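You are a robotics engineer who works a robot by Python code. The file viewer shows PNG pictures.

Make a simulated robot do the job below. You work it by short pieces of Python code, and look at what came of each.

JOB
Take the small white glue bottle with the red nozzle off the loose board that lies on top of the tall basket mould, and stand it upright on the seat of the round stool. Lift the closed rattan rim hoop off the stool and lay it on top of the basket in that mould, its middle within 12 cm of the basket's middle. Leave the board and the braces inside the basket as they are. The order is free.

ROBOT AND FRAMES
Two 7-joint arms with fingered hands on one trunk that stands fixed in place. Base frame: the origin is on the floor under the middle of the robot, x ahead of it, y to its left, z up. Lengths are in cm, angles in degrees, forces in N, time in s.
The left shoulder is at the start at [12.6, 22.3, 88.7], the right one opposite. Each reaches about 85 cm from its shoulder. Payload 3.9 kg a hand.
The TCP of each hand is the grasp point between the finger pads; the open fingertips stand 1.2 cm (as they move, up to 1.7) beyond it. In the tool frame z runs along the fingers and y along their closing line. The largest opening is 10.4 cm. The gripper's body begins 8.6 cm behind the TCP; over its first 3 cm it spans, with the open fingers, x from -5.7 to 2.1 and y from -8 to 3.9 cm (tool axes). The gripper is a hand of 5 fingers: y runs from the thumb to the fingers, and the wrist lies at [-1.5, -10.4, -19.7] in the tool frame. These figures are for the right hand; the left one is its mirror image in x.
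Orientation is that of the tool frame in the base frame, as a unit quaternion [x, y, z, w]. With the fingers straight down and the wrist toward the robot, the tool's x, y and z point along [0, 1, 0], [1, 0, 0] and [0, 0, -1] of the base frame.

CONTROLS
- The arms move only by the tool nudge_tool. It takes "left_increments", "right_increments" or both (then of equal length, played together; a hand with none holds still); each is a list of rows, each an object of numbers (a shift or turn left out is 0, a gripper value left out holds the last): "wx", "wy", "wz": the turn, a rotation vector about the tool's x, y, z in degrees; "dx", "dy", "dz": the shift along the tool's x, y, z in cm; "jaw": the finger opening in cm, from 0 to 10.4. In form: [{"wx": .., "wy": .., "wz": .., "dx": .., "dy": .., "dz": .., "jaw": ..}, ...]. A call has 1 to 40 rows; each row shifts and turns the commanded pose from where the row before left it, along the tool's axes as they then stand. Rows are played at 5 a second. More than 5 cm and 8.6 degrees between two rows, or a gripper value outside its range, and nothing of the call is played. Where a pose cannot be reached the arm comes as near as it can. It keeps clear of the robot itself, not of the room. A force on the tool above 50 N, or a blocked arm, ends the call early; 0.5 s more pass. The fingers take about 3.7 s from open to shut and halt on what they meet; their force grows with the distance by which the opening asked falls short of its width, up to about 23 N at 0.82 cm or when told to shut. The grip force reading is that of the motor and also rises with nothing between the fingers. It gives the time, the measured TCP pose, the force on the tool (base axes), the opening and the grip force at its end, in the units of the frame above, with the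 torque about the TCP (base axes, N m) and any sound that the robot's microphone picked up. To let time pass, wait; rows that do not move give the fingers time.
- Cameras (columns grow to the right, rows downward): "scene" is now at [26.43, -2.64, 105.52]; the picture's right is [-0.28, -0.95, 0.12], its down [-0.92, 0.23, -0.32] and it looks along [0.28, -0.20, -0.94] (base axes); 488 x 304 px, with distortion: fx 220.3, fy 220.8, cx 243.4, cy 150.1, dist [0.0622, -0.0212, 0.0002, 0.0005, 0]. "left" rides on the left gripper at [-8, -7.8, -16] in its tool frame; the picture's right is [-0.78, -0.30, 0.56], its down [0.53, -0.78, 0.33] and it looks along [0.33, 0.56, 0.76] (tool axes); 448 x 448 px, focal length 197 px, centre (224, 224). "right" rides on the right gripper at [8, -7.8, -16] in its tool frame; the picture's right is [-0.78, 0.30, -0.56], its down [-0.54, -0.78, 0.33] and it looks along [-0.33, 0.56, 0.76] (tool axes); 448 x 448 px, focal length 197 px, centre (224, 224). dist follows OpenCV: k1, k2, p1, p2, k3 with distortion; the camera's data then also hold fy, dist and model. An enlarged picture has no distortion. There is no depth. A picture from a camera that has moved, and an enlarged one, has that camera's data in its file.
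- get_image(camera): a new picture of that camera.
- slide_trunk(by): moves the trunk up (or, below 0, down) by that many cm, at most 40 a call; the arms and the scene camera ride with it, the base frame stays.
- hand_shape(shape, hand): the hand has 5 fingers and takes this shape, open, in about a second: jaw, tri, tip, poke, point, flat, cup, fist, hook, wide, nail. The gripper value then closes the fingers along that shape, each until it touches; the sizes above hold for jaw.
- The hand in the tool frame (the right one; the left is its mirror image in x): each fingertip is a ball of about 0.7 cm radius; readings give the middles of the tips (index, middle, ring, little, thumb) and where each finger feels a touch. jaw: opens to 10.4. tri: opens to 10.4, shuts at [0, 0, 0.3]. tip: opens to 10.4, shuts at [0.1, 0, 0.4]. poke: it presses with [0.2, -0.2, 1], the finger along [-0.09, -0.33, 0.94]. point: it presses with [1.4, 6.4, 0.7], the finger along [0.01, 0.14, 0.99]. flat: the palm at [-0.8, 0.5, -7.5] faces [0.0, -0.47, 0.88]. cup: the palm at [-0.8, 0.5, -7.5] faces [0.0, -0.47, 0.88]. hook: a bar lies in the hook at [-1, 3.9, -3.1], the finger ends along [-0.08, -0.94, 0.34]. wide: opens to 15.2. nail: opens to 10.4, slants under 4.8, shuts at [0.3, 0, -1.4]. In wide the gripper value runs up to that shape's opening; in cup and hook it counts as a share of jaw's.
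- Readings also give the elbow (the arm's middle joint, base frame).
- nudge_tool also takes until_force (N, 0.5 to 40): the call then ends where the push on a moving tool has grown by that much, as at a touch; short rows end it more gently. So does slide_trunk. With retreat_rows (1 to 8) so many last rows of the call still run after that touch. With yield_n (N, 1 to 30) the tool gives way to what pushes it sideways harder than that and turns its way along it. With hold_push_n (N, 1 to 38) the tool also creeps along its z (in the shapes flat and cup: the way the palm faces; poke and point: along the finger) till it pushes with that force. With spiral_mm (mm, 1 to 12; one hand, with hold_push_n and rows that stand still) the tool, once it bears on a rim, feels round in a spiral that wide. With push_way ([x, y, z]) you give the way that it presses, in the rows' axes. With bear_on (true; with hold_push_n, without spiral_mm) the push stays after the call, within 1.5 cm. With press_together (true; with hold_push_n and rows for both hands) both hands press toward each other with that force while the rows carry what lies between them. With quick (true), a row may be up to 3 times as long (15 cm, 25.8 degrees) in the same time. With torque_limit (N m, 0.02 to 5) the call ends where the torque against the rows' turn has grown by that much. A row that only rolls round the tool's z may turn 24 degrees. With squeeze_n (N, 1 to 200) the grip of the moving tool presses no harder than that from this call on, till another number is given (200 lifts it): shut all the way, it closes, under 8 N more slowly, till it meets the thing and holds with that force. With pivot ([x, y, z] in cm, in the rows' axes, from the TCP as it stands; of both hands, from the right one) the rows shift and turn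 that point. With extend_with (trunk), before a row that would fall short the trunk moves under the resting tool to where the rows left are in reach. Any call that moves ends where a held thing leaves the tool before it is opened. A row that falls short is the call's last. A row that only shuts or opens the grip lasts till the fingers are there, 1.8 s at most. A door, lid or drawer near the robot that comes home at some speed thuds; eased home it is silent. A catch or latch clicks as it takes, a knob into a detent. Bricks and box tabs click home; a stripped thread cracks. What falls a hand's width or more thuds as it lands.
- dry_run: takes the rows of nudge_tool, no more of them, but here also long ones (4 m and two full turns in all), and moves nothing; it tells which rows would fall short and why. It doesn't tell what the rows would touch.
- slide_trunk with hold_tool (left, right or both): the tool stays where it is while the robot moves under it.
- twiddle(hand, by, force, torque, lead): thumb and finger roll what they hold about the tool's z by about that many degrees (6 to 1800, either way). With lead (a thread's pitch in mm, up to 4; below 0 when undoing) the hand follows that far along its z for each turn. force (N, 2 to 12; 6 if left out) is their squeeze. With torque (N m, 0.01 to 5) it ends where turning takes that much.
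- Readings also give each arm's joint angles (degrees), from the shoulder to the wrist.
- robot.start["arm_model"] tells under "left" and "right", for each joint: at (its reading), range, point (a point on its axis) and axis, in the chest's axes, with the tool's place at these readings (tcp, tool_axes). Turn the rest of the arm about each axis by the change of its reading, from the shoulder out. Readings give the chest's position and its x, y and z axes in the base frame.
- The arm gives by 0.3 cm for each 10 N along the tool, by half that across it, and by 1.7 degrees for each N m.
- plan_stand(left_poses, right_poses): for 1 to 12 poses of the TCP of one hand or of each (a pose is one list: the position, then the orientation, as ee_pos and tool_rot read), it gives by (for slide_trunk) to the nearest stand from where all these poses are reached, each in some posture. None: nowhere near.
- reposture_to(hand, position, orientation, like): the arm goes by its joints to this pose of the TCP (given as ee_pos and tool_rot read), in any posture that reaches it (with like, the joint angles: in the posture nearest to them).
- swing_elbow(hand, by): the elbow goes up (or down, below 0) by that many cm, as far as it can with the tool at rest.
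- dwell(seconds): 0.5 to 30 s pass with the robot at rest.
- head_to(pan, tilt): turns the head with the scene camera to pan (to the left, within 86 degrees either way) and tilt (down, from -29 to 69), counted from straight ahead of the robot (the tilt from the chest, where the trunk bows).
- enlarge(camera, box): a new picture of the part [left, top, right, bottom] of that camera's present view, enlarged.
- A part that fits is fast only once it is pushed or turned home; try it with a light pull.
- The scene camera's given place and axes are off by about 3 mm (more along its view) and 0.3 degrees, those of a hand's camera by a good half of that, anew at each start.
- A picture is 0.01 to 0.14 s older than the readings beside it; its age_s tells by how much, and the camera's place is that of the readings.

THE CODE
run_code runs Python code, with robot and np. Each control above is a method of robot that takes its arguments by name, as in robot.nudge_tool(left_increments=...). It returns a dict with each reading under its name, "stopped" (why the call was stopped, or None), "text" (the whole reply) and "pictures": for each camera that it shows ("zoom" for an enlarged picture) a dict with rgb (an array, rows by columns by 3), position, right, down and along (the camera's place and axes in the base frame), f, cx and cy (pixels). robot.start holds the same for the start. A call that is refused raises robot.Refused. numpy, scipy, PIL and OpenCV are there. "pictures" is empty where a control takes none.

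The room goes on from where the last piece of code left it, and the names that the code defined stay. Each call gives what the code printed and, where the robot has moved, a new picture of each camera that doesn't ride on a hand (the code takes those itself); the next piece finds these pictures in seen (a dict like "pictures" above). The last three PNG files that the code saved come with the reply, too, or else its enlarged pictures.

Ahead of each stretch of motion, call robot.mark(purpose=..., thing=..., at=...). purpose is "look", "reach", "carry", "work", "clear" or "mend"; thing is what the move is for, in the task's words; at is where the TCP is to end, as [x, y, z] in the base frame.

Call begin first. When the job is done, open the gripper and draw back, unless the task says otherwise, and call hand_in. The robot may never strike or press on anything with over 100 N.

Request:
begin()

```text
The code runs in /workdir/runs/start0.
time: 0.0
left_ee_pos: [43.21, -6.75, 55.01]
left_tool_rot: [0.707, 0.707, 0.0, -0.001]
left_force: [-0.1, -0.4, -0.2]
left_torque: [0.02, -0.01, 0.01]
left_finger_gap: 10.35
left_grasp_force: 0.1
left_shape: jaw
left_fingertips: [[-0.57, 5.86, 0.27], [1.13, 5.89, 0.38], [2.74, 6.02, 0.0], [4.34, 5.69, -1.9], [0.01, -5.92, 0.16]]
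left_joint angles: [39.9, -5.1, -58.7, 116.5, -21.9, -107.9, 49.4]
left_elbow: [22.15, 17.85, 57.77]
right_ee_pos: [34.0, -42.46, 49.96]
right_tool_rot: [0.707, 0.707, -0.001, 0.0]
right_force: [0.8, -0.6, -1.4]
right_torque: [-0.01, -0.01, -0.02]
right_finger_gap: 10.36
right_grasp_force: 0.1
right_shape: jaw
right_fingertips: [[0.61, 5.79, 0.31], [-1.09, 5.9, 0.4], [-2.77, 5.92, 0.02], [-4.24, 5.69, -1.91], [0.05, -5.95, 0.19]]
right_joint angles: [-42.3, 51.1, 35.5, 129.3, 42.4, -38.1, 20.0]
right_elbow: [-4.69, -48.5, 79.33]
trunk travel left (down, up): [-4.4, 34.8]
chest position: [9.08, -0.27, 90.38]
chest axes: [[0.9106, 0.0009, -0.4133], [0.0, 1.0, 0.0022], [0.4133, -0.002, 0.9106]]
head pan, tilt: [-17.7, 47.7]
at 0 s; pictures: scene
```

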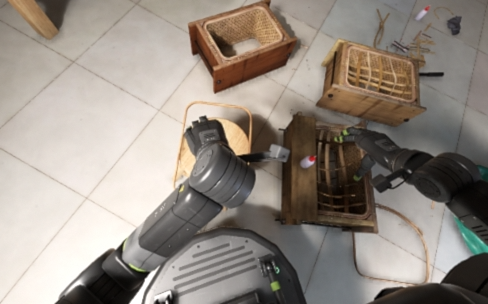

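```python
from PIL import Image
import json
print(robot.start.keys())
print(robot.start["arm_model"])
def save(p,name,scale=1):
    im=Image.fromarray(np.asarray(p['rgb']).astype(np.uint8))
    if scale!=1: im=im.resize((int(im.width*scale),int(im.height*scale)),Image.LANCZOS)
    im.save(name)
def meta(p): return {k:v for k,v in p.items() if k!='rgb'}
s0=robot.get_image(camera='scene')['pictures']['scene']
l0=robot.get_image(camera='left')['pictures']['left']
r0=robot.get_image(camera='right')['pictures']['right']
print(meta(s0),meta(l0),meta(r0))
save(s0,'s0.png',3);save(l0,'l0.png',2);save(r0,'r0.png',2)
```

```text
dict_keys(['stopped', 'text', 'time', 'left_ee_pos', 'left_tool_rot', 'left_force', 'left_torque', 'left_finger_gap', 'left_grasp_force', 'left_shape', 'left_fingertips', 'left_joint angles', 'left_elbow', 'right_ee_pos', 'right_tool_rot', 'right_force', 'right_torque', 'right_finger_gap', 'right_grasp_force', 'right_shape', 'right_fingertips', 'right_joint angles', 'right_elbow', 'trunk travel left (down, up)', 'chest position', 'chest axes', 'head pan, tilt', 'pictures', 'arm_model'])
{'left': {'at': [39.94, -5.11, -58.7, 116.52, -21.88, -107.88, 49.39], 'range': [[-66.0, 170.0], [-23.0, 147.0], [-147.0, 147.0], [2.0, 144.0], [-164.0, 164.0], [-115.0, 115.0], [-172.0, 172.0]], 'point': [[3.89, 15.55, 0.0], [3.9, 22.5, -0.02], [10.19, 21.61, -7.52], [25.56, 17.81, -24.22], [27.27, 9.92, -18.53], [27.8, -4.89, -4.27], [32.63, -4.91, -6.9]], 'axis': [[-0.0009, -1.0, 0.002], [0.766, 0.0006, 0.6428], [-0.6402, 0.0912, 0.7628], [-0.6848, -0.5179, -0.5127], [-0.0258, 0.7203, -0.6931], [-0.364, -0.6525, -0.6646], [-0.8782, 0.0027, 0.4783]], 'slides': [False, False, False, False, False, False, False], 'tcp': [45.46, -6.46, -17.91], 'tool_axes': [[0.0013, 1.0, -0.0032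], [0.9105, 0.0001, 0.4135], [0.4135, -0.0035, -0.9105]]}, 'right': {'at': [-42.26, 51.07, 35.53, 129.33, 42.39, -38.07, 19.97], 'range': [[-66.0, 170.0], [-23.0, 147.0], [-147.0, 147.0], [2.0, 144.0], [-164.0, 164.0], [-115.0, 115.0], [-172.0, 172.0]], 'point': [[3.86, -15.15, 0.06], [3.85, -22.11, 0.07], [-0.3, -29.76, -4.49], [-8.18, -48.34, -15.55], [1.69, -47.98, -15.27], [21.61, -43.66, -12.57], [26.44, -43.68, -15.21]], 'axis': [[-0.0009, -1.0, 0.002], [-0.7409, 0.0021, 0.6716], [-0.4227, -0.7785, -0.464], [-0.0058, -0.5096, 0.8604], [0.9689, 0.21, 0.1309], [0.1625, -0.9389, 0.3035], [0.8779, -0.0029, -0.4789]], 'slides': [False, False, False, False, False, False, False], 'tcp': [39.27, -42.23, -26.23], 'tool_axes': [[0.0012, 1.0, -0.0039], [0.9108, 0.0005, 0.4129], [0.4129, -0.004, -0.9108]]}}
{'position': array([ 26.43,  -2.64, 105.52]), 'right': array([-0.2765, -0.953 ,  0.1234]), 'down': array([-0.9197,  0.2252, -0.3217]), 'along': array([ 0.2788, -0.2024, -0.9388]), 'f': 220.3, 'cx': 243.4, 'cy': 150.1, 'fy': 220.8, 'dist': array([ 0.0622, -0.0212,  0.0002,  0.0005,  0.    ]), 'model': 'radial', 'age_s': 0.021} {'position': array([ 35.29, -14.83,  71.14]), 'right': array([-0.2957, -0.776 , -0.5571]), 'down': array([-0.777 ,  0.5346, -0.3322]), 'along': array([ 0.5557,  0.3347, -0.761 ]), 'f': 197.4, 'cx': 224.0, 'cy': 224.0, 'age_s': 0.048} {'position': array([ 26.16, -34.4 ,  66.02]), 'right': array([ 0.2966, -0.7764,  0.556 ]), 'down': array([-0.777 , -0.5347, -0.3322]), 'along': array([ 0.5553, -0.3335, -0.7619]), 'f': 197.4, 'cx': 224.0, 'cy': 224.0, 'age_s': 0.035}
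at 0 s; pictures: s0.png, l0.png, r0.png
```

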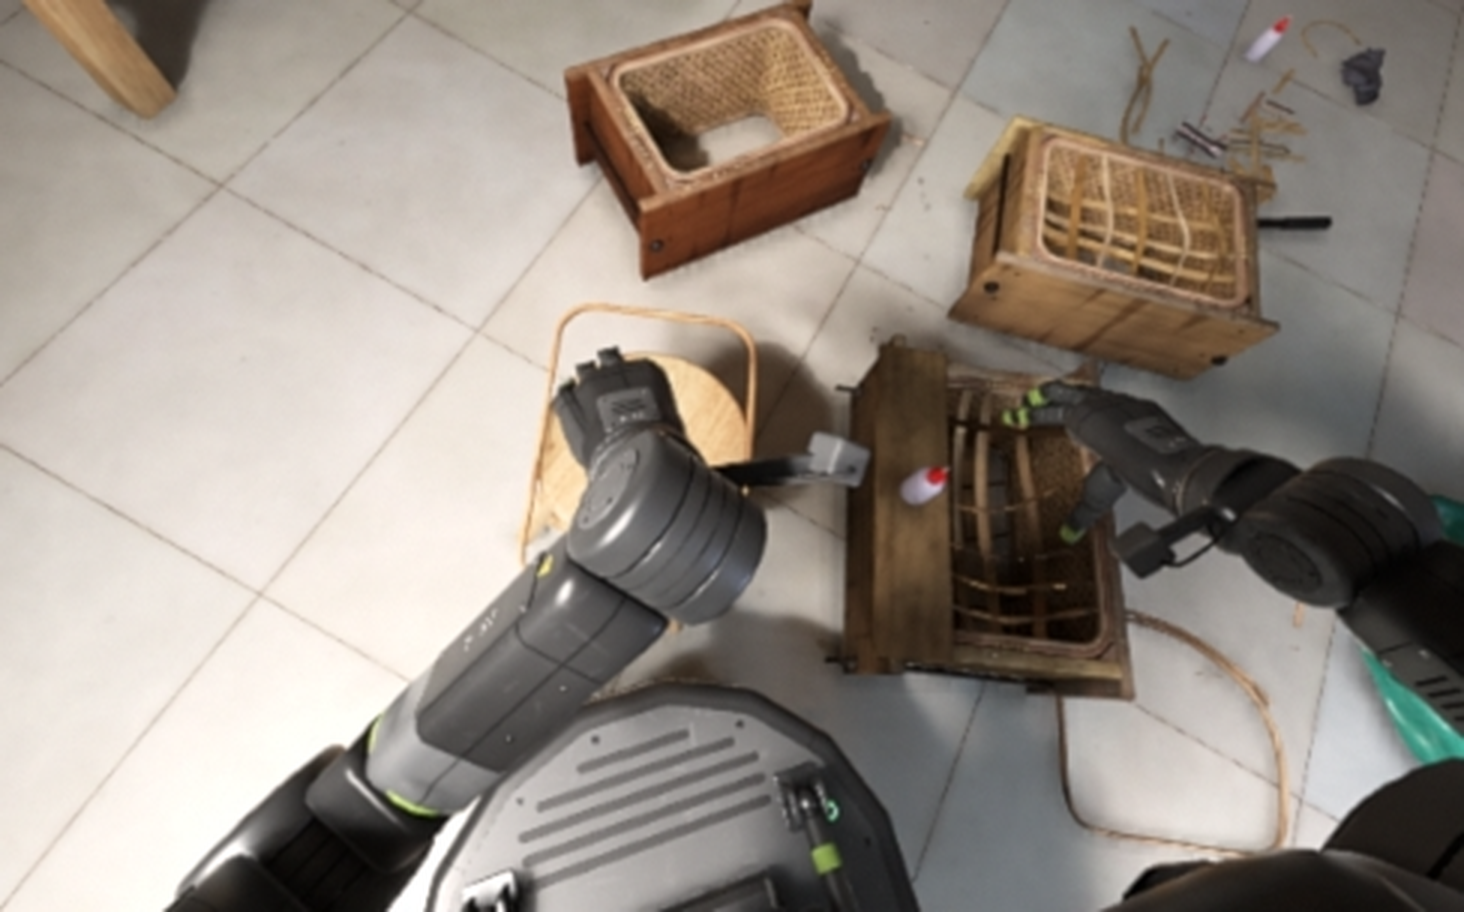

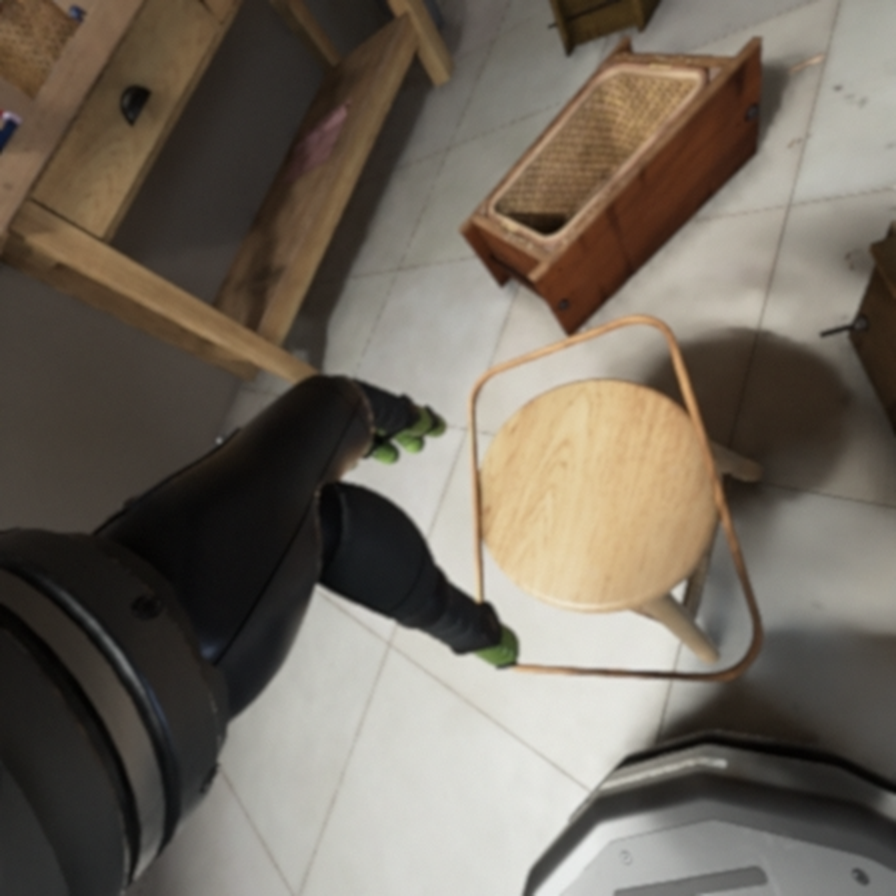

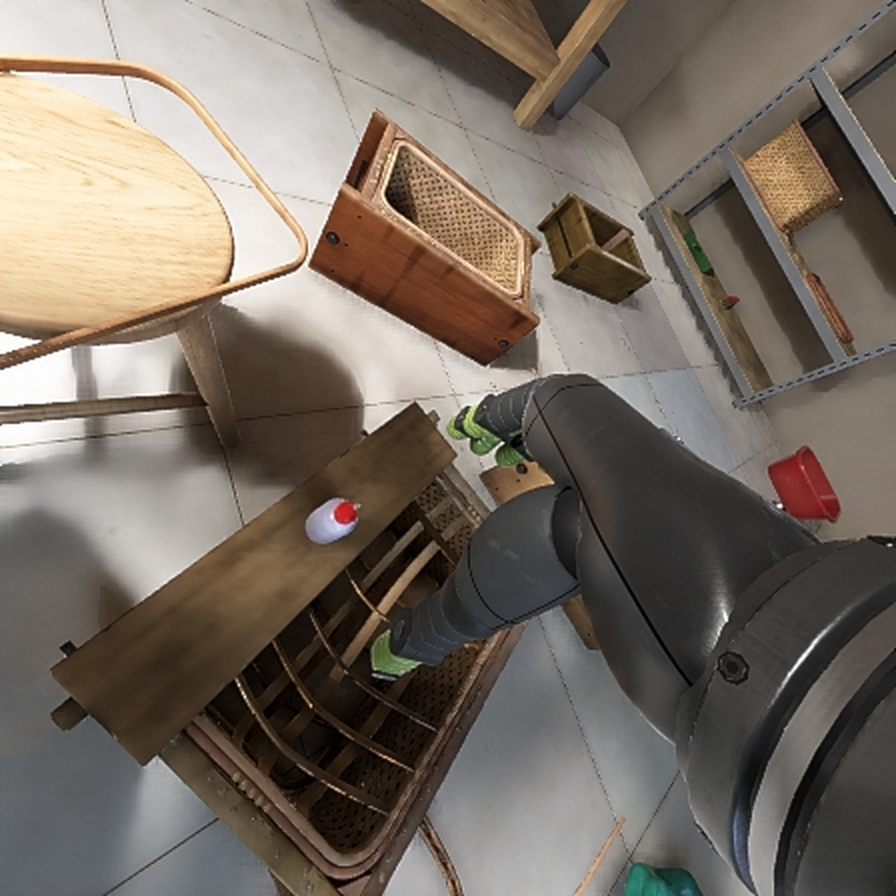

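```python
def zoom(cam,box):
    r=robot.enlarge(camera=cam,box=box)
    return r['pictures']['zoom']
zs_m=zoom('scene',[265,100,395,245])
zr_m=zoom('right',[10,185,270,448])
zr_b=zoom('right',[130,225,205,300])
for z in (zs_m,zr_m,zr_b): print(meta(z), z['rgb'].shape)
save(zs_m,'a.png');save(zr_m,'b.png');save(zr_b,'c.png')
```

```text
{'position': array([ 26.43,  -2.64, 105.52]), 'right': array([-0.2765, -0.953 ,  0.1234]), 'down': array([-0.9197,  0.2252, -0.3217]), 'along': array([ 0.2788, -0.2024, -0.9388]), 'f': 473.5, 'cx': 62.0, 'cy': 106.9, 'age_s': 0.021} (308, 488, 3)
{'position': array([ 26.16, -34.4 ,  66.02]), 'right': array([ 0.2966, -0.7764,  0.556 ]), 'down': array([-0.777 , -0.5347, -0.3322]), 'along': array([ 0.5553, -0.3335, -0.7619]), 'f': 336.3, 'cx': 367.1, 'cy': 66.4, 'age_s': 0.035} (448, 448, 3)
{'position': array([ 26.16, -34.4 ,  66.02]), 'right': array([ 0.2966, -0.7764,  0.556 ]), 'down': array([-0.777 , -0.5347, -0.3322]), 'along': array([ 0.5553, -0.3335, -0.7619]), 'f': 1179.2, 'cx': 561.5, 'cy': -6.0, 'age_s': 0.035} (448, 448, 3)
at 0 s; pictures: a.png, b.png, c.png
```

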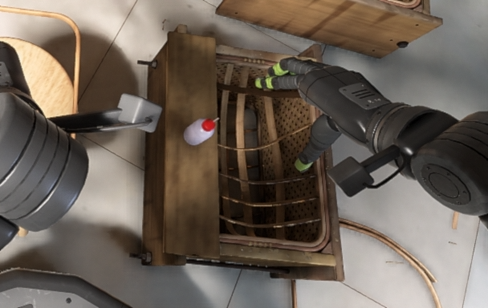

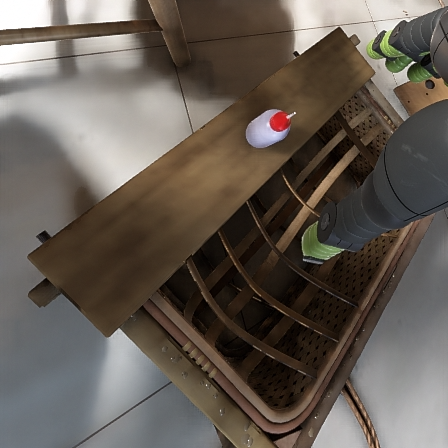

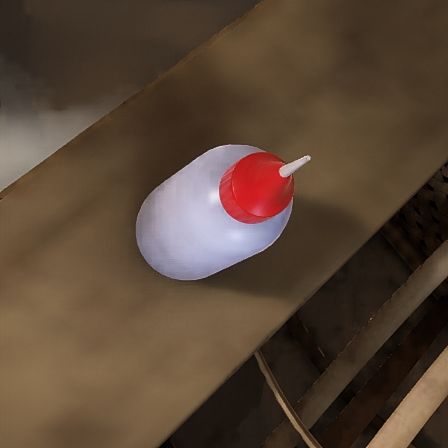

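```python
zs_b=zoom('scene',[270,137,350,187])
zs_s=zoom('scene',[140,90,290,220])
zl_s=zoom('left',[215,145,415,345])
for z in (zs_b,zs_s,zl_s): print(meta(z), z['rgb'].shape)
save(zs_b,'a.png',2);save(zs_s,'b.png',3);save(zl_s,'c.png',2)
```

```text
{'position': array([ 26.43,  -2.64, 105.52]), 'right': array([-0.2765, -0.953 ,  0.1234]), 'down': array([-0.9197,  0.2252, -0.3217]), 'along': array([ 0.2788, -0.2024, -0.9388]), 'f': 1363.6, 'cx': -163.5, 'cy': 80.9, 'age_s': 0.021} (308, 488, 3)
{'position': array([ 26.43,  -2.64, 105.52]), 'right': array([-0.2765, -0.953 ,  0.1234]), 'down': array([-0.9197,  0.2252, -0.3217]), 'along': array([ 0.2788, -0.2024, -0.9388]), 'f': 526.8, 'cx': 310.5, 'cy': 142.5, 'age_s': 0.021} (308, 488, 3)
{'position': array([ 35.29, -14.83,  71.14]), 'right': array([-0.2957, -0.776 , -0.5571]), 'down': array([-0.777 ,  0.5346, -0.3322]), 'along': array([ 0.5557,  0.3347, -0.761 ]), 'f': 442.2, 'cx': 20.2, 'cy': 177.0, 'age_s': 0.048} (448, 448, 3)
at 0 s; pictures: a.png, b.png, c.png
```

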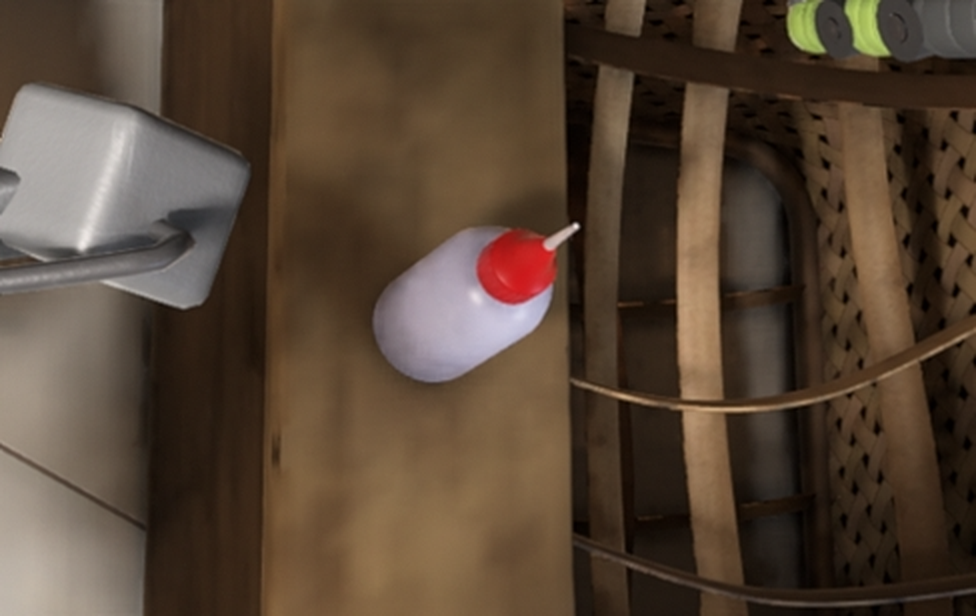

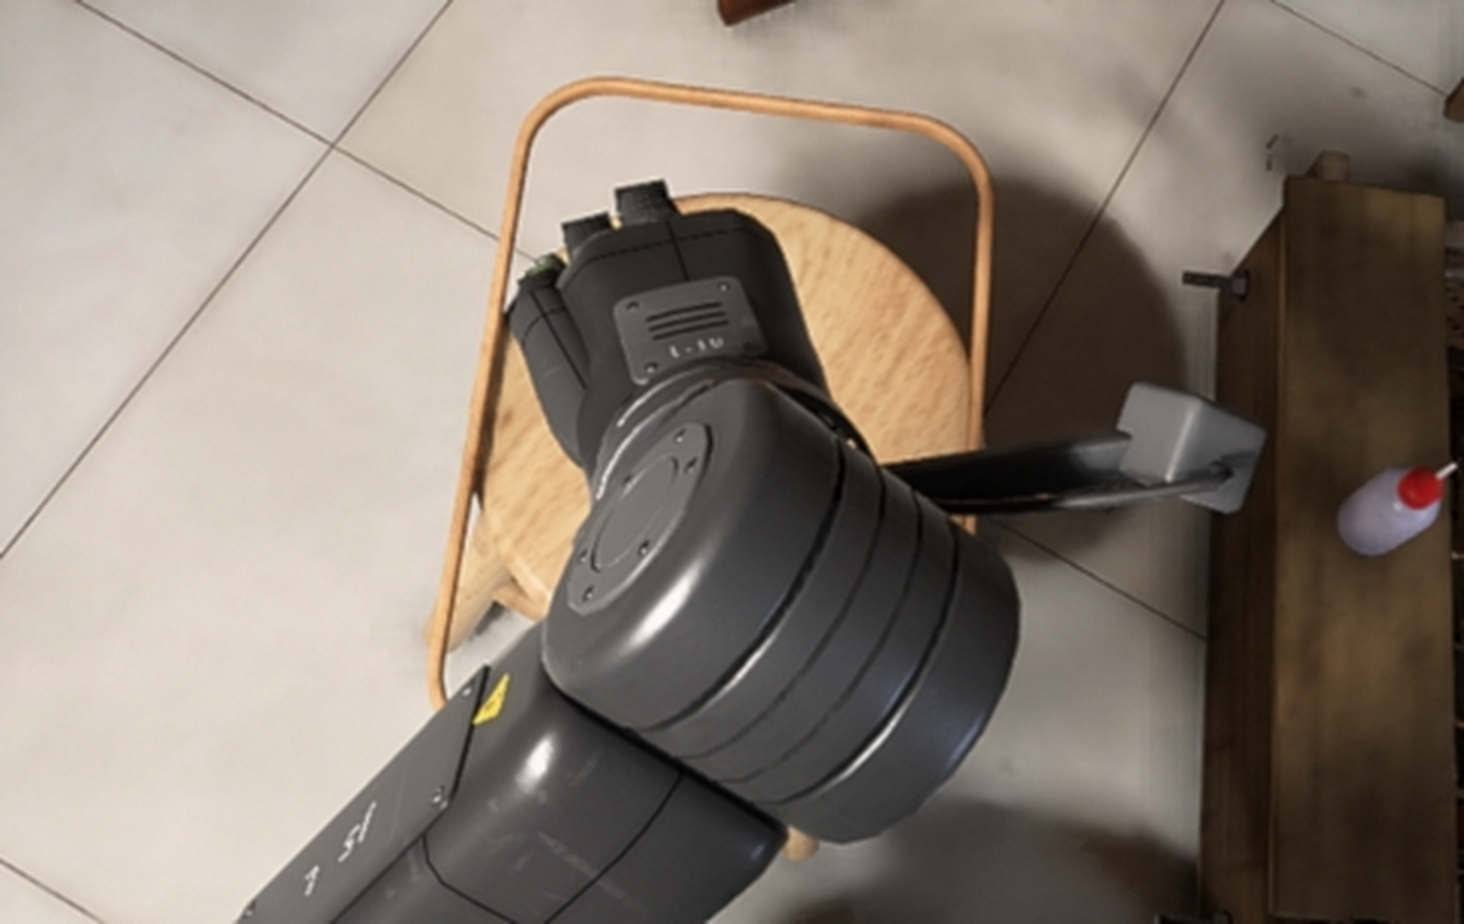

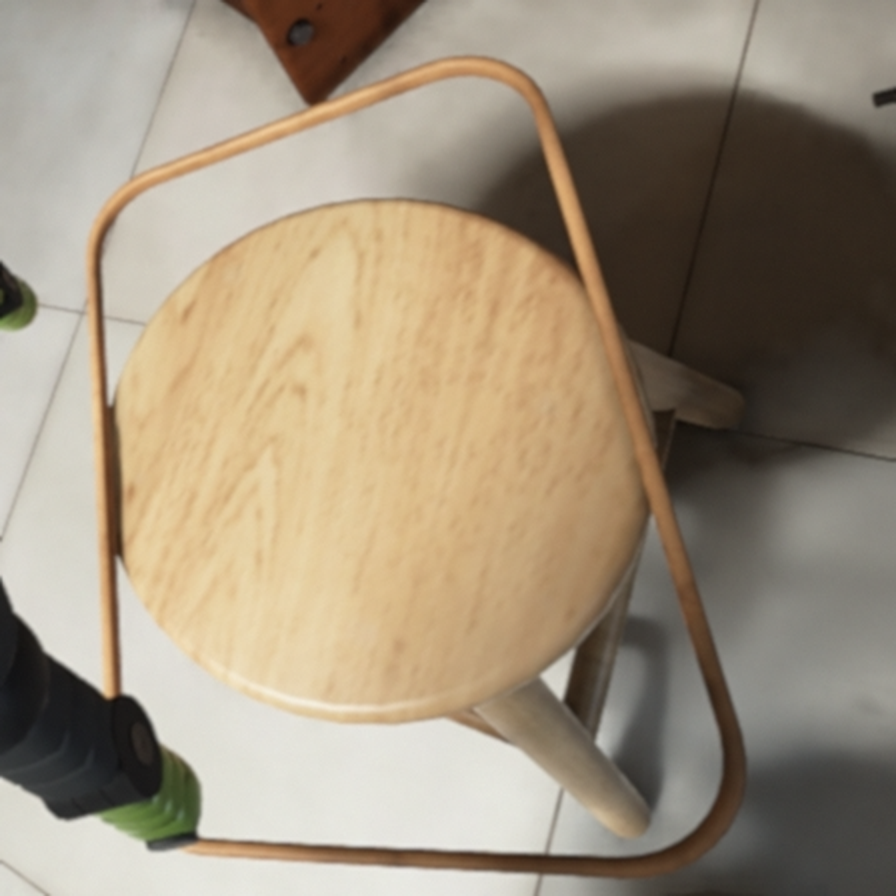

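```python
import cv2
from scipy.spatial.transform import Rotation as Rot
from scipy.optimize import least_squares
np.set_printoptions(precision=2,suppress=True,linewidth=160)
def Kd(p):
    return np.array([[p['f'],0,p['cx']],[0,p.get('fy',p['f']),p['cy']],[0,0,1.]]), np.array(p.get('dist',np.zeros(5)),float)
def Rc(p): return np.array([p['right'],p['down'],p['along']],float)
def ray(p,u,v):
    K,d=Kd(p)
    xy=cv2.undistortPoints(np.array([[[u,v]]],float),K,d)[0,0]
    w=Rc(p).T@np.array([xy[0],xy[1],1.]); return np.array(p['position'],float),w/np.linalg.norm(w)
def proj(p,P):
    P=np.atleast_2d(P).astype(float); K,d=Kd(p)
    c=(P-p['position'])@Rc(p).T
    x=c[:,0]/c[:,2];y=c[:,1]/c[:,2];r2=x*x+y*y
    k=1+d[0]*r2+d[1]*r2*r2+d[4]*r2**3
    xd=x*k+2*d[2]*x*y+d[3]*(r2+2*x*x); yd=y*k+d[2]*(r2+2*y*y)+2*d[3]*x*y
    o=np.stack([K[0,0]*xd+K[0,2],K[1,1]*yd+K[1,2]],1); o[c[:,2]<=0]=-1e4
    return o
def onz(p,u,v,z):
    o,d=ray(p,u,v); return o+d*(z-o[2])/d[2]
def tri(*obs):
    A=np.zeros((3,3));b=np.zeros(3);rs=[ray(*o) for o in obs]
    for o,d in rs:
        M=np.eye(3)-np.outer(d,d);A+=M;b+=M@o
    P=np.linalg.solve(A,b)
    return P,[round(float(np.linalg.norm(np.cross(P-o,d))),2) for o,d in rs]
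def rect(p,z,x0,x1,y0,y1,s=10,grid=True):
    xs=np.arange(x1,x0,-1/s);ys=np.arange(y1,y0,-1/s)
    X,Y=np.meshgrid(xs,ys,indexing='ij')
    uv=proj(p,np.stack([X.ravel(),Y.ravel(),np.full(X.size,z)],1)).reshape(X.shape+(2,)).astype(np.float32)
    im=cv2.remap(np.ascontiguousarray(p['rgb']).astype(np.uint8),uv[...,0]-.5,uv[...,1]-.5,cv2.INTER_CUBIC)
    if grid:
        for x in range(int(np.ceil(x0/5))*5,int(x1)+1,5):
            for y in range(int(np.ceil(y0/5))*5,int(y1)+1,5):
                cv2.circle(im,(int((y1-y)*s),int((x1-x)*s)),1,(0,255,255),-1)
            cv2.putText(im,str(x),(2,int((x1-x)*s)+4),0,0.4,(0,0,255),1)
        for y in range(int(np.ceil(y0/5))*5,int(y1)+1,5):
            cv2.putText(im,str(y),(int((y1-y)*s)-8,12),0,0.4,(0,0,255),1)
    return im
print('tip',tri((zs_b,577/2,226/2),(zr_b,309,158)))
print('nozzle base',tri((zs_b,549/2,245/2),(zr_b,284,171)))
print('board near right',tri((zs_m,219,259),(zr_m,108,337)))
print('board near left',tri((zs_m,166,252),(zr_m,27,257)))
print('board far left',tri((zs_m,168,32),(zr_m,339,27)))
print('board far right',tri((zs_m,215,37),(zr_m,374,72)))
zr_s=zoom('right',[0,15,190,205])
save(zr_s,'a.png',2)
ims=[]
for z in (38,42,46):
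    a=rect(zl_s,z,15,75,-35,20,8).astype(float);b=rect(zr_s,z,15,75,-35,20,8).astype(float)
    ims.append(((a+b)/2).astype(np.uint8))
Image.fromarray(np.hstack(ims)).save('b.png')
```

```text
tip (array([ 39.26, -42.66,  34.67]), [0.14, 0.14])
nozzle base (array([ 39.25, -42.61,  32.91]), [0.14, 0.14])
board near right (array([ 17.5 , -39.22,  23.46]), [0.05, 0.05])
board near left (array([ 21.17, -30.27,  24.14]), [0.13, 0.13])
board far left (array([ 61.32, -46.09,  22.57]), [0.07, 0.07])
board far right (array([ 57.99, -55.34,  22.46]), [0.29, 0.29])
at 0 s; pictures: a.png, b.png
```

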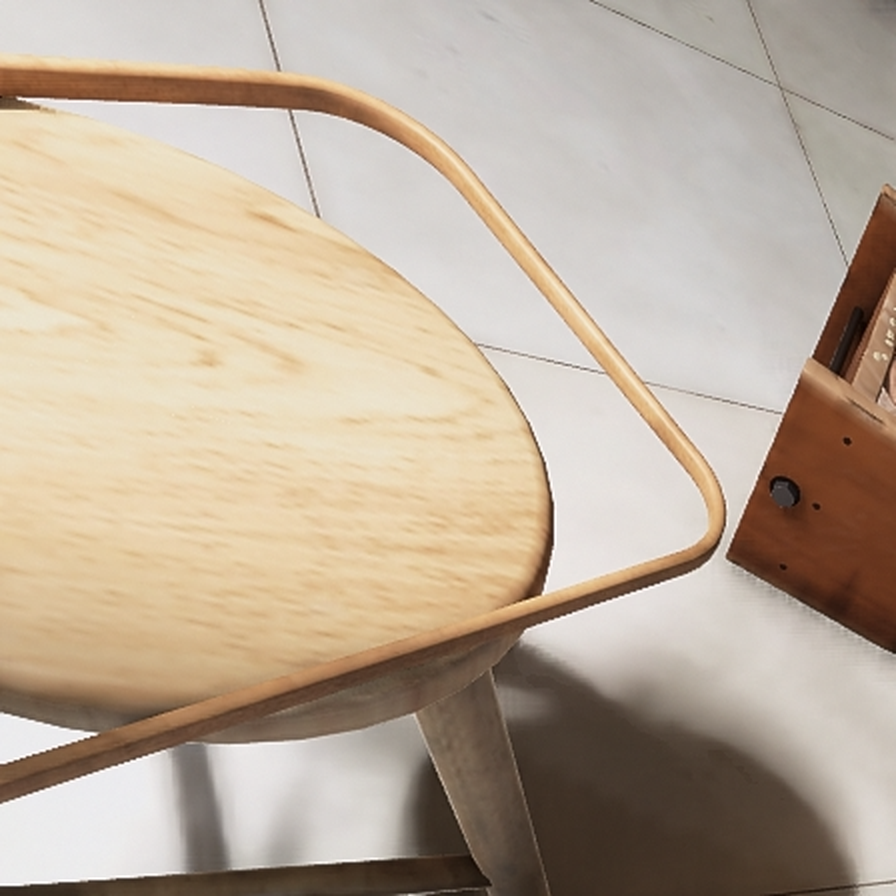

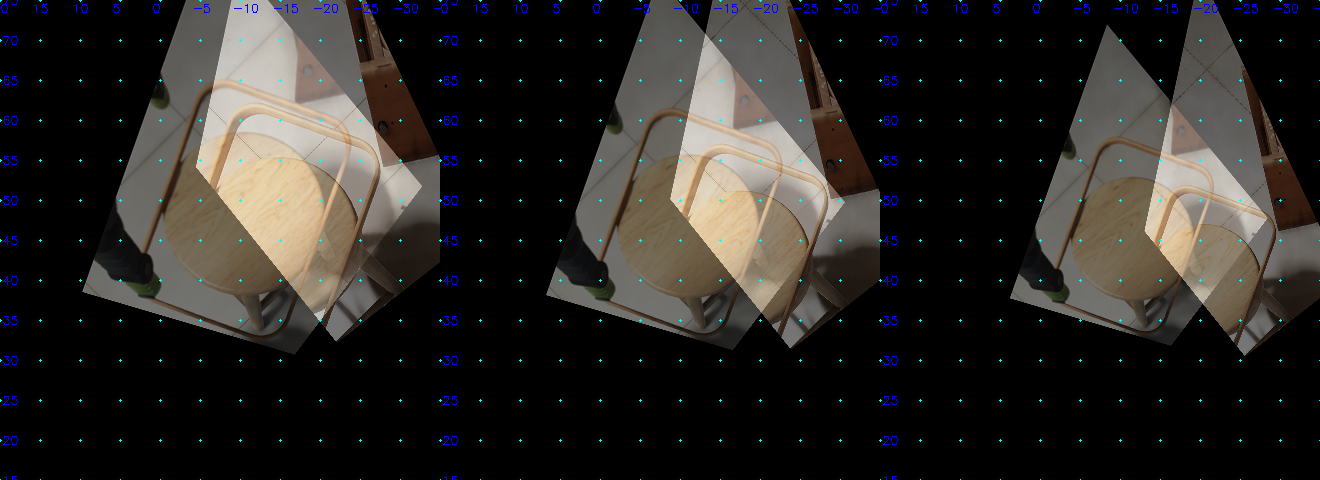

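```python
# hoop centerline points (saved-image px / scale)
hl=np.array([(110,680),(107,560),(100,400),(95,300),(97,238),(122,196),(165,173),(250,141),(350,104),(430,73),(475,66),(515,78),(543,115),(560,175),(600,300),(645,460),(690,600),(725,720),(735,780),(715,835),(660,864),(560,864),(400,858),(220,849)])/2
hs=np.array([(440,700),(437,660),(455,550),(480,410),(505,250),(522,150),(550,105),(600,86),(700,96),(800,108),(900,119),(950,137),(980,175),(985,230),(980,330),(975,440)])/3
hr=np.array([(20,77),(150,82),(280,90),(350,103),(420,142),(480,200),(560,300),(640,398),(700,470),(717,520),(700,555),(640,577),(500,623),(300,688),(100,752),(10,782)])/2
def sdf(P,cx,cy,th,a,b,r):
    c,s=np.cos(th),np.sin(th);d=P[:,:2]-[cx,cy]
    q=np.abs(np.stack([d@[c,s],d@[-s,c]],1))-[a-r,b-r]
    return np.linalg.norm(np.maximum(q,0),axis=1)+np.minimum(q.max(1),0)-r
def res(x):
    out=[]
    for p,pts in ((zl_s,hl),(zs_s,hs),(zr_s,hr)):
        P=np.array([onz(p,u,v,x[6]) for u,v in pts]); out+=list(sdf(P,*x[:6]))
    return np.array(out)
f=least_squares(res,[50,-10,-.35,18,12,4,30]);print(f.x,np.degrees(f.x[2]),np.abs(f.fun).max(),f.fun.std()); hoop=f.x
sl=np.array([(130,355),(170,295),(240,240),(310,209),(390,198),(470,212),(540,243)])/2
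ss=np.array([(690,195),(760,195),(830,215),(890,252),(940,310),(965,360)])/3
sr=np.array([(100,122),(200,158),(300,207),(400,274),(480,350),(530,425),(552,510),(545,580)])/2
sl2=np.array([(140,600),(190,660),(270,705),(350,718),(450,712),(540,668),(610,600)])/2
def res2(x):
    out=[]
    for p,pts in ((zl_s,sl),(zs_s,ss),(zr_s,sr),(zl_s,sl2)):
        P=np.array([onz(p,u,v,x[3]) for u,v in pts]); out+=list(np.linalg.norm(P[:,:2]-x[:2],axis=1)-x[2])
    return np.array(out)
f=least_squares(res2,[50,-10,12,30]);print(f.x,f.fun); seat=f.x
z=hoop[6]
ims=[rect(p,z,25,80,-35,20,9) for p in (zl_s,zs_s,zr_s)]
Image.fromarray(np.hstack(ims)).save('a.png')
ims=[rect(p,22,5,70,-80,-20,12) for p in (zs_m,zr_m)]
Image.fromarray(np.hstack(ims)).save('b.png')
```

```text
[51.75 -9.19 -0.35 17.61 12.17  4.33 30.44] -19.878160661631224 0.30516890341609315 0.12210961772204047
[51.74 -9.21 12.71 29.48] [ 0.    0.07 -0.02  0.1   0.16  0.09  0.18  0.14  0.13  0.06 -0.02 -0.15 -0.13  0.09  0.04 -0.03 -0.12 -0.18 -0.21 -0.24  0.02 -0.06  0.01 -0.05 -0.19  0.04
  0.07  0.19]
at 0 s; pictures: a.png, b.png
```

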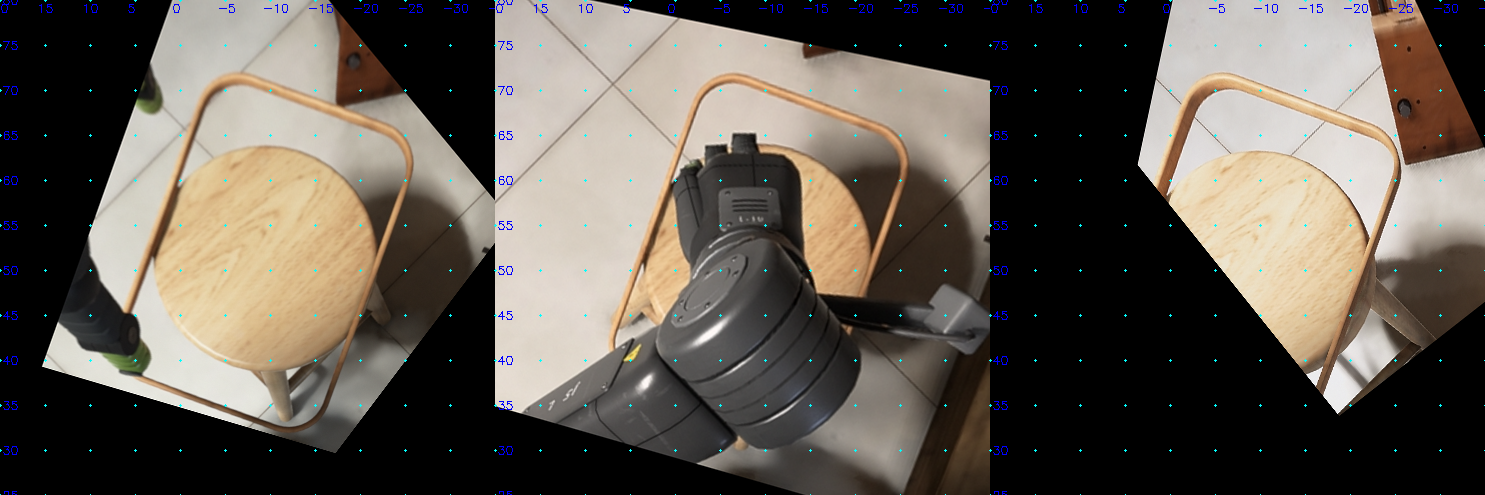

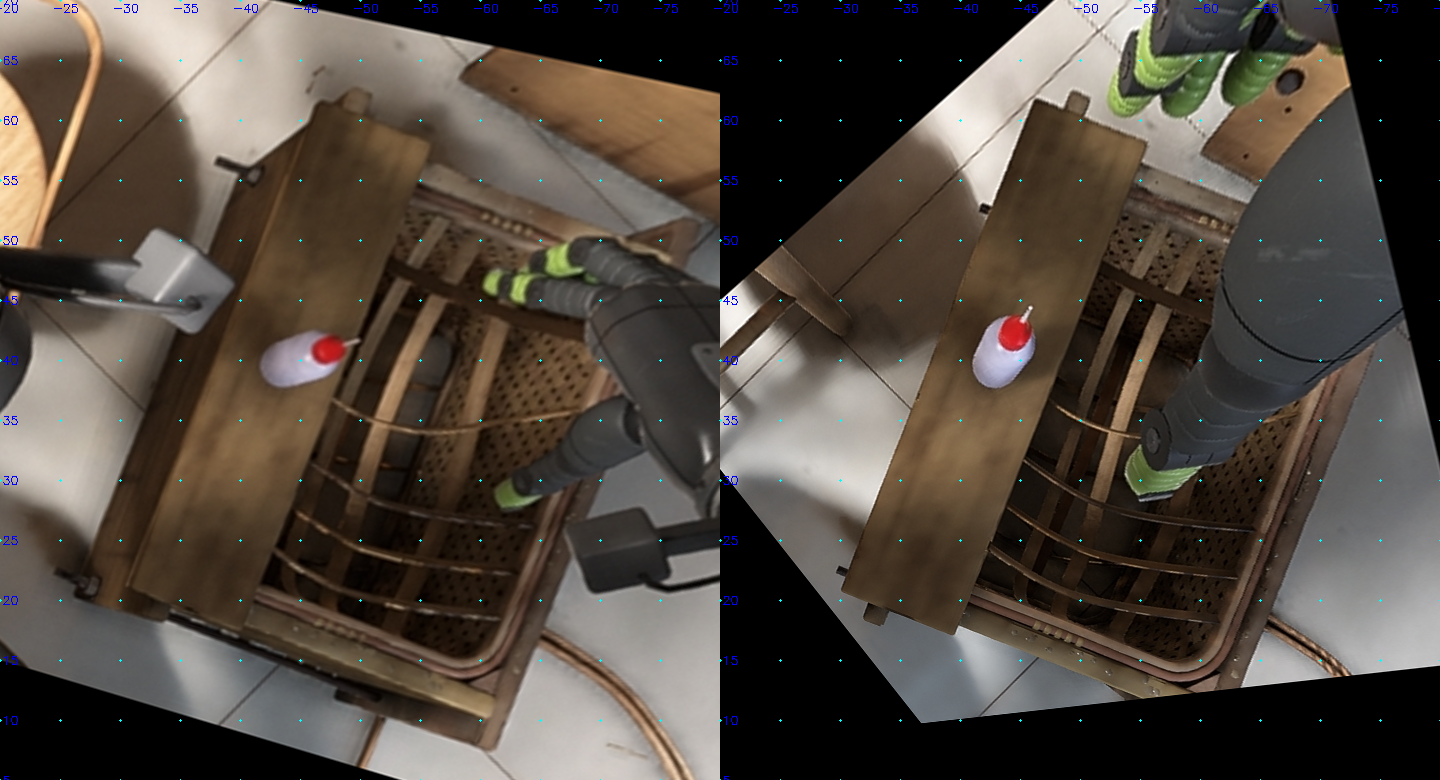

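```python
z1=zoom('right',[130,370,208,448])
z2=zoom('scene',[310,188,390,238])
z3=zoom('right',[20,115,95,190])
z4=zoom('scene',[295,105,375,155])
z5=zoom('left',[320,200,395,275])
z6=zoom('right',[55,325,130,400])
def up(p,s=2): return cv2.resize(np.asarray(p['rgb']).astype(np.uint8),None,fx=s,fy=s,interpolation=cv2.INTER_CUBIC)
def gam(a,g=0.7): return (255*(a/255.)**g).astype(np.uint8)
Image.fromarray(gam(np.hstack([up(z6),up(z1)]))).save('a.png')
Image.fromarray(gam(np.vstack([up(z4),up(z2)]))).save('b.png')
Image.fromarray(np.hstack([up(z3),up(z5)])).save('c.png')
```

```text
at 0 s; pictures: a.png, b.png, c.png
```

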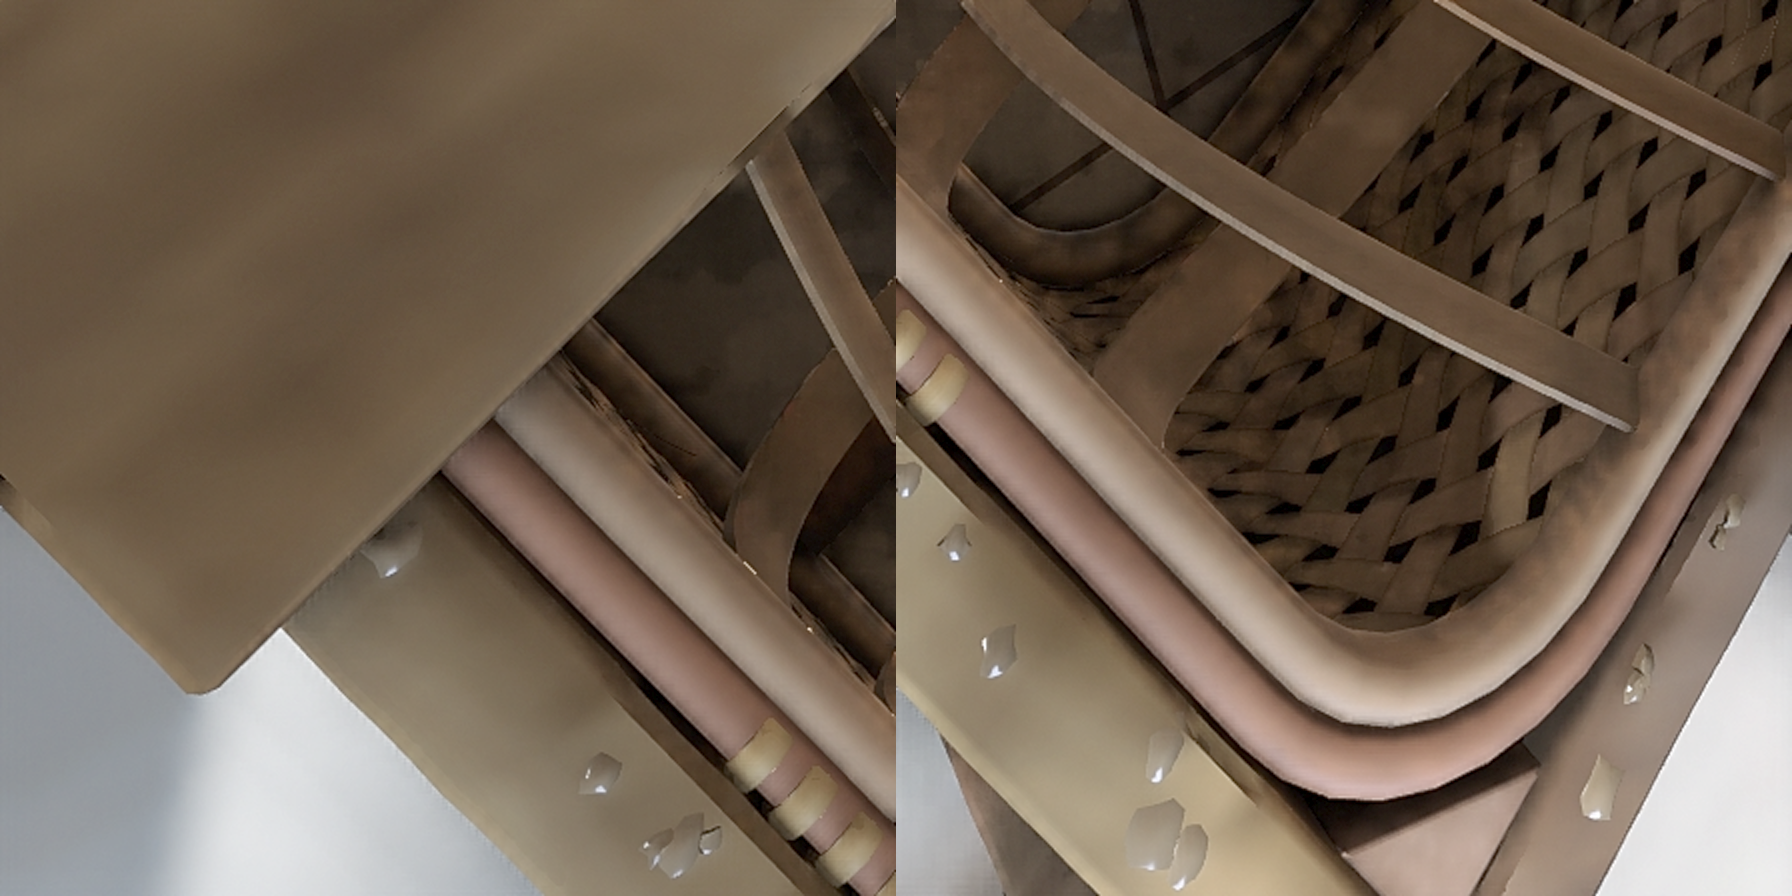

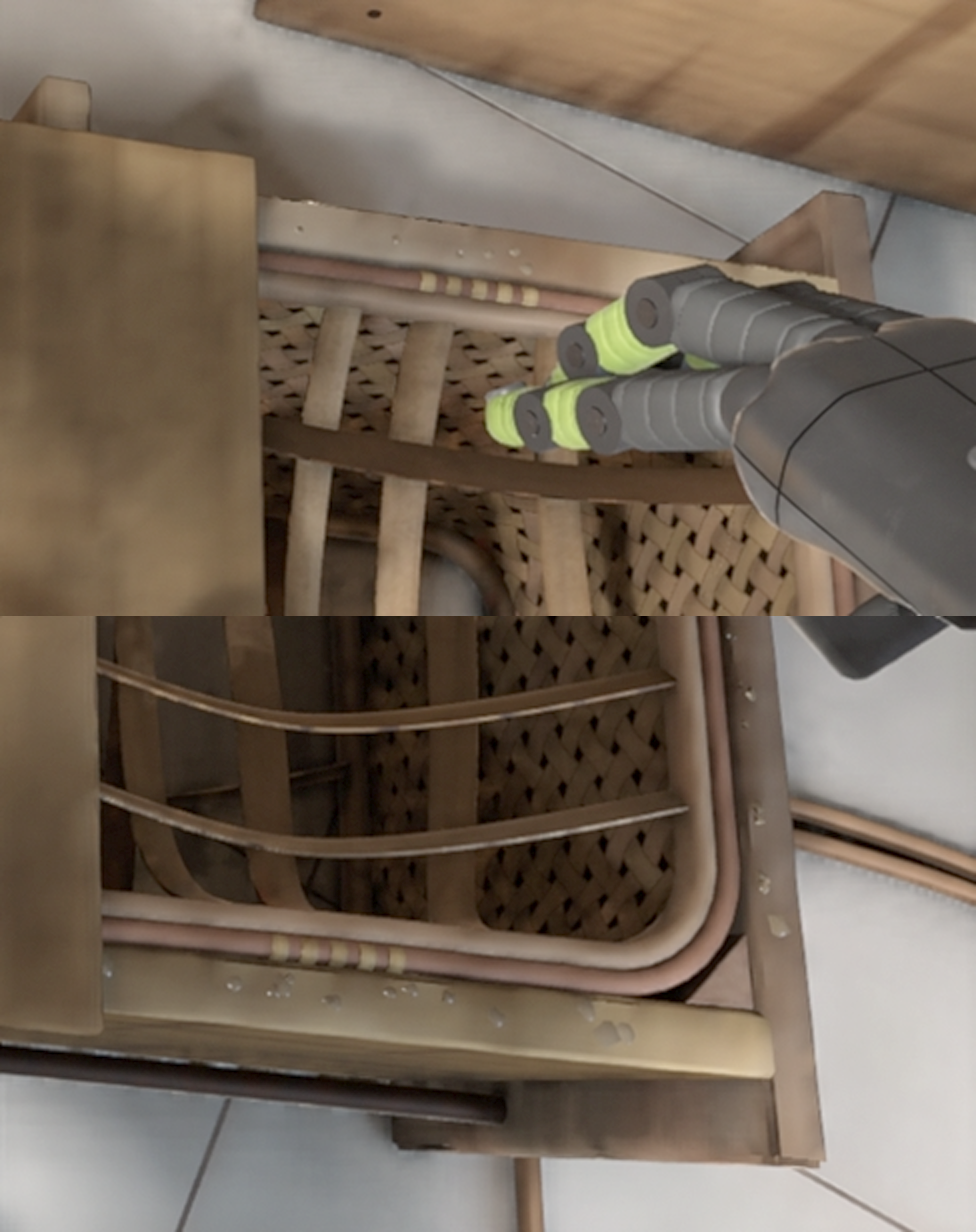

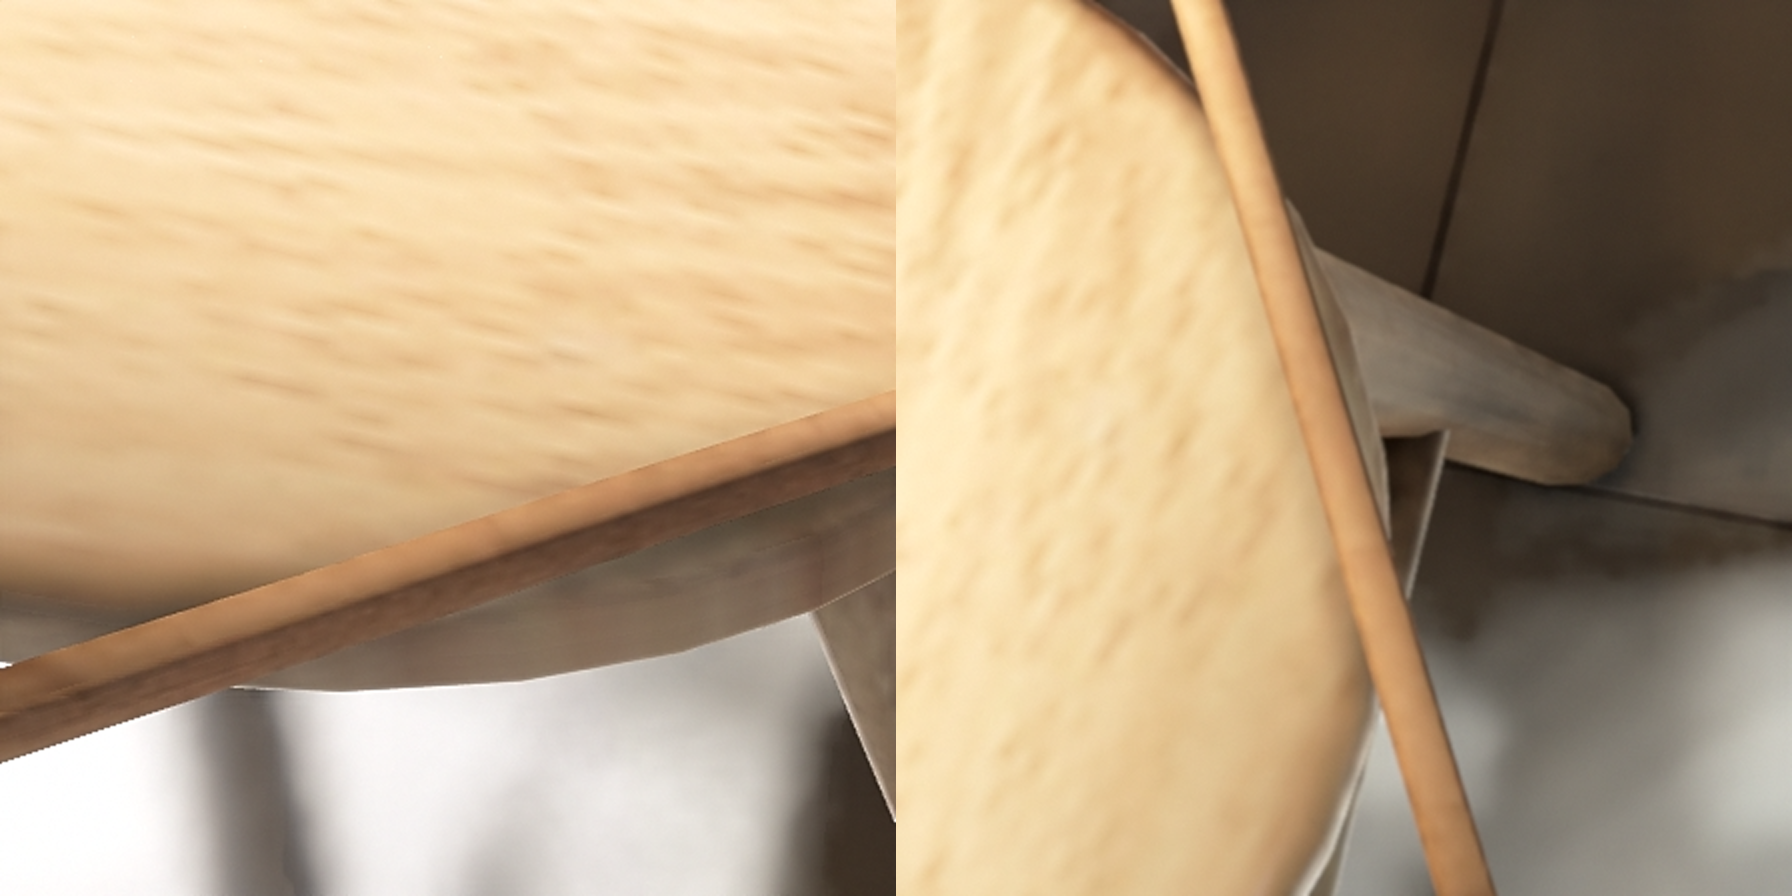

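```python
def T2(a,b): return tri((z1,(a[0]-896)/2,a[1]/2),(z2,b[0]/2,(b[1]-616)/2))
print('drop',T2((1600,790),(779,926)),T2((1638,675),(765,883)),T2((1726,520),(758,814)))
print('drop near',T2((997,652),(498,1018)),T2((1163,757),(586,1007)))
print('brace end',T2((1634,428),(688,810)),T2((1775,177),(674,685)))
print('binding',T2((938,390),(396,960)))
print('board corner',tri((z6,200/2,690/2),(z2,100/2,(1032-616)/2)))
for nm,p,u,v in [('near inner rim',z2,110,905-616),('near inner rim',z2,560,950-616),('right inner rim',z2,700,840-616),('right inner rim',z2,688,620-616),('right outer rim',z2,712,620-616),('mould right edge',z2,772,620-616),('far inner',z4,265,285),('far inner',z4,550,322),('right inner',z4,820,600),('far post L',z4,68,80),('far post R',z4,843,195),('near post R',z2,800,1160-616)]:
    print(nm,onz(p,u/2,v/2,22.))
# bottle: silhouette
bs=np.array([(374,322),(382,352),(405,375),(435,382),(460,373)])/2
br=np.array([(137,225),(142,253),(160,273),(188,280),(142,204)])
def res3(x):
    out=[]
    for p,pts in ((zs_b,bs),(zr_b,br)):
        P=np.array([onz(p,u,v,x[1]) for u,v in pts]); out+=list(np.linalg.norm(P[:,:2]-[39.25,-42.63],axis=1)-x[0])
    return np.array(out)
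f=least_squares(res3,[2,23]);print(f.x,f.fun)
def draw(p,polys,s=2,col=(0,255,0)):
    im=up(p,s).copy()
    for P in polys:
        uv=proj(p,P)*s
        cv2.polylines(im,[np.round(uv*16).astype(np.int32)],False,col,1,cv2.LINE_AA,4)
    return im
def circ(c,r,z): 
    t=np.linspace(0,2*np.pi,60);return np.stack([c[0]+r*np.cos(t),c[1]+r*np.sin(t),np.full(60,z)],1)
B=np.array([39.25,-42.63])
polys=[circ(B,1.85,23.4),circ(B,1.85,29.2),circ(B,1.05,30.5),circ(B,1.05,31.7)]
a=draw(zs_b,polys);b=draw(zr_b,polys)
Image.fromarray(np.hstack([a[100:600,250:750],b[200:700,200:700]])).resize((1600,800)).save('a.png')
```

```text
drop (array([ 14.61, -61.2 ,  24.55]), [0.04, 0.04]) (array([ 15.93, -61.21,  24.71]), [0.02, 0.02]) (array([ 17.87, -62.03,  24.67]), [0.04, 0.04])
drop near (array([ 14.53, -51.61,  23.71]), [0.06, 0.06]) (array([ 14.07, -54.21,  24.3 ]), [0.13, 0.13])
brace end (array([ 18.52, -60.34,  23.94]), [0.06, 0.06]) (array([ 22.21, -60.92,  25.  ]), [0.09, 0.09])
binding (array([ 16.89, -49.45,  23.22]), [0.11, 0.11])
board corner (array([ 17.64, -39.12,  23.95]), [0.09, 0.09])
near inner rim [ 20.92 -41.72  22.  ]
near inner rim [ 15.62 -55.48  22.  ]
right inner rim [ 17.41 -61.62  22.  ]
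right inner rim [ 23.93 -64.48  22.  ]
right outer rim [ 23.71 -65.31  22.  ]
mould right edge [ 23.15 -67.38  22.  ]
far inner [ 53.33 -54.42  22.  ]
far inner [ 49.58 -64.3   22.  ]
right inner [ 37.56 -69.62  22.  ]
far post L [ 62.53 -50.26  22.  ]
far post R [ 51.69 -77.71  22.  ]
near post R [  7.74 -60.36  22.  ]
[ 1.81 23.64] [-0.03 -0.09 -0.12 -0.16 -0.16  0.08  0.14  0.16  0.1   0.08]
at 0 s; pictures: a.png
```

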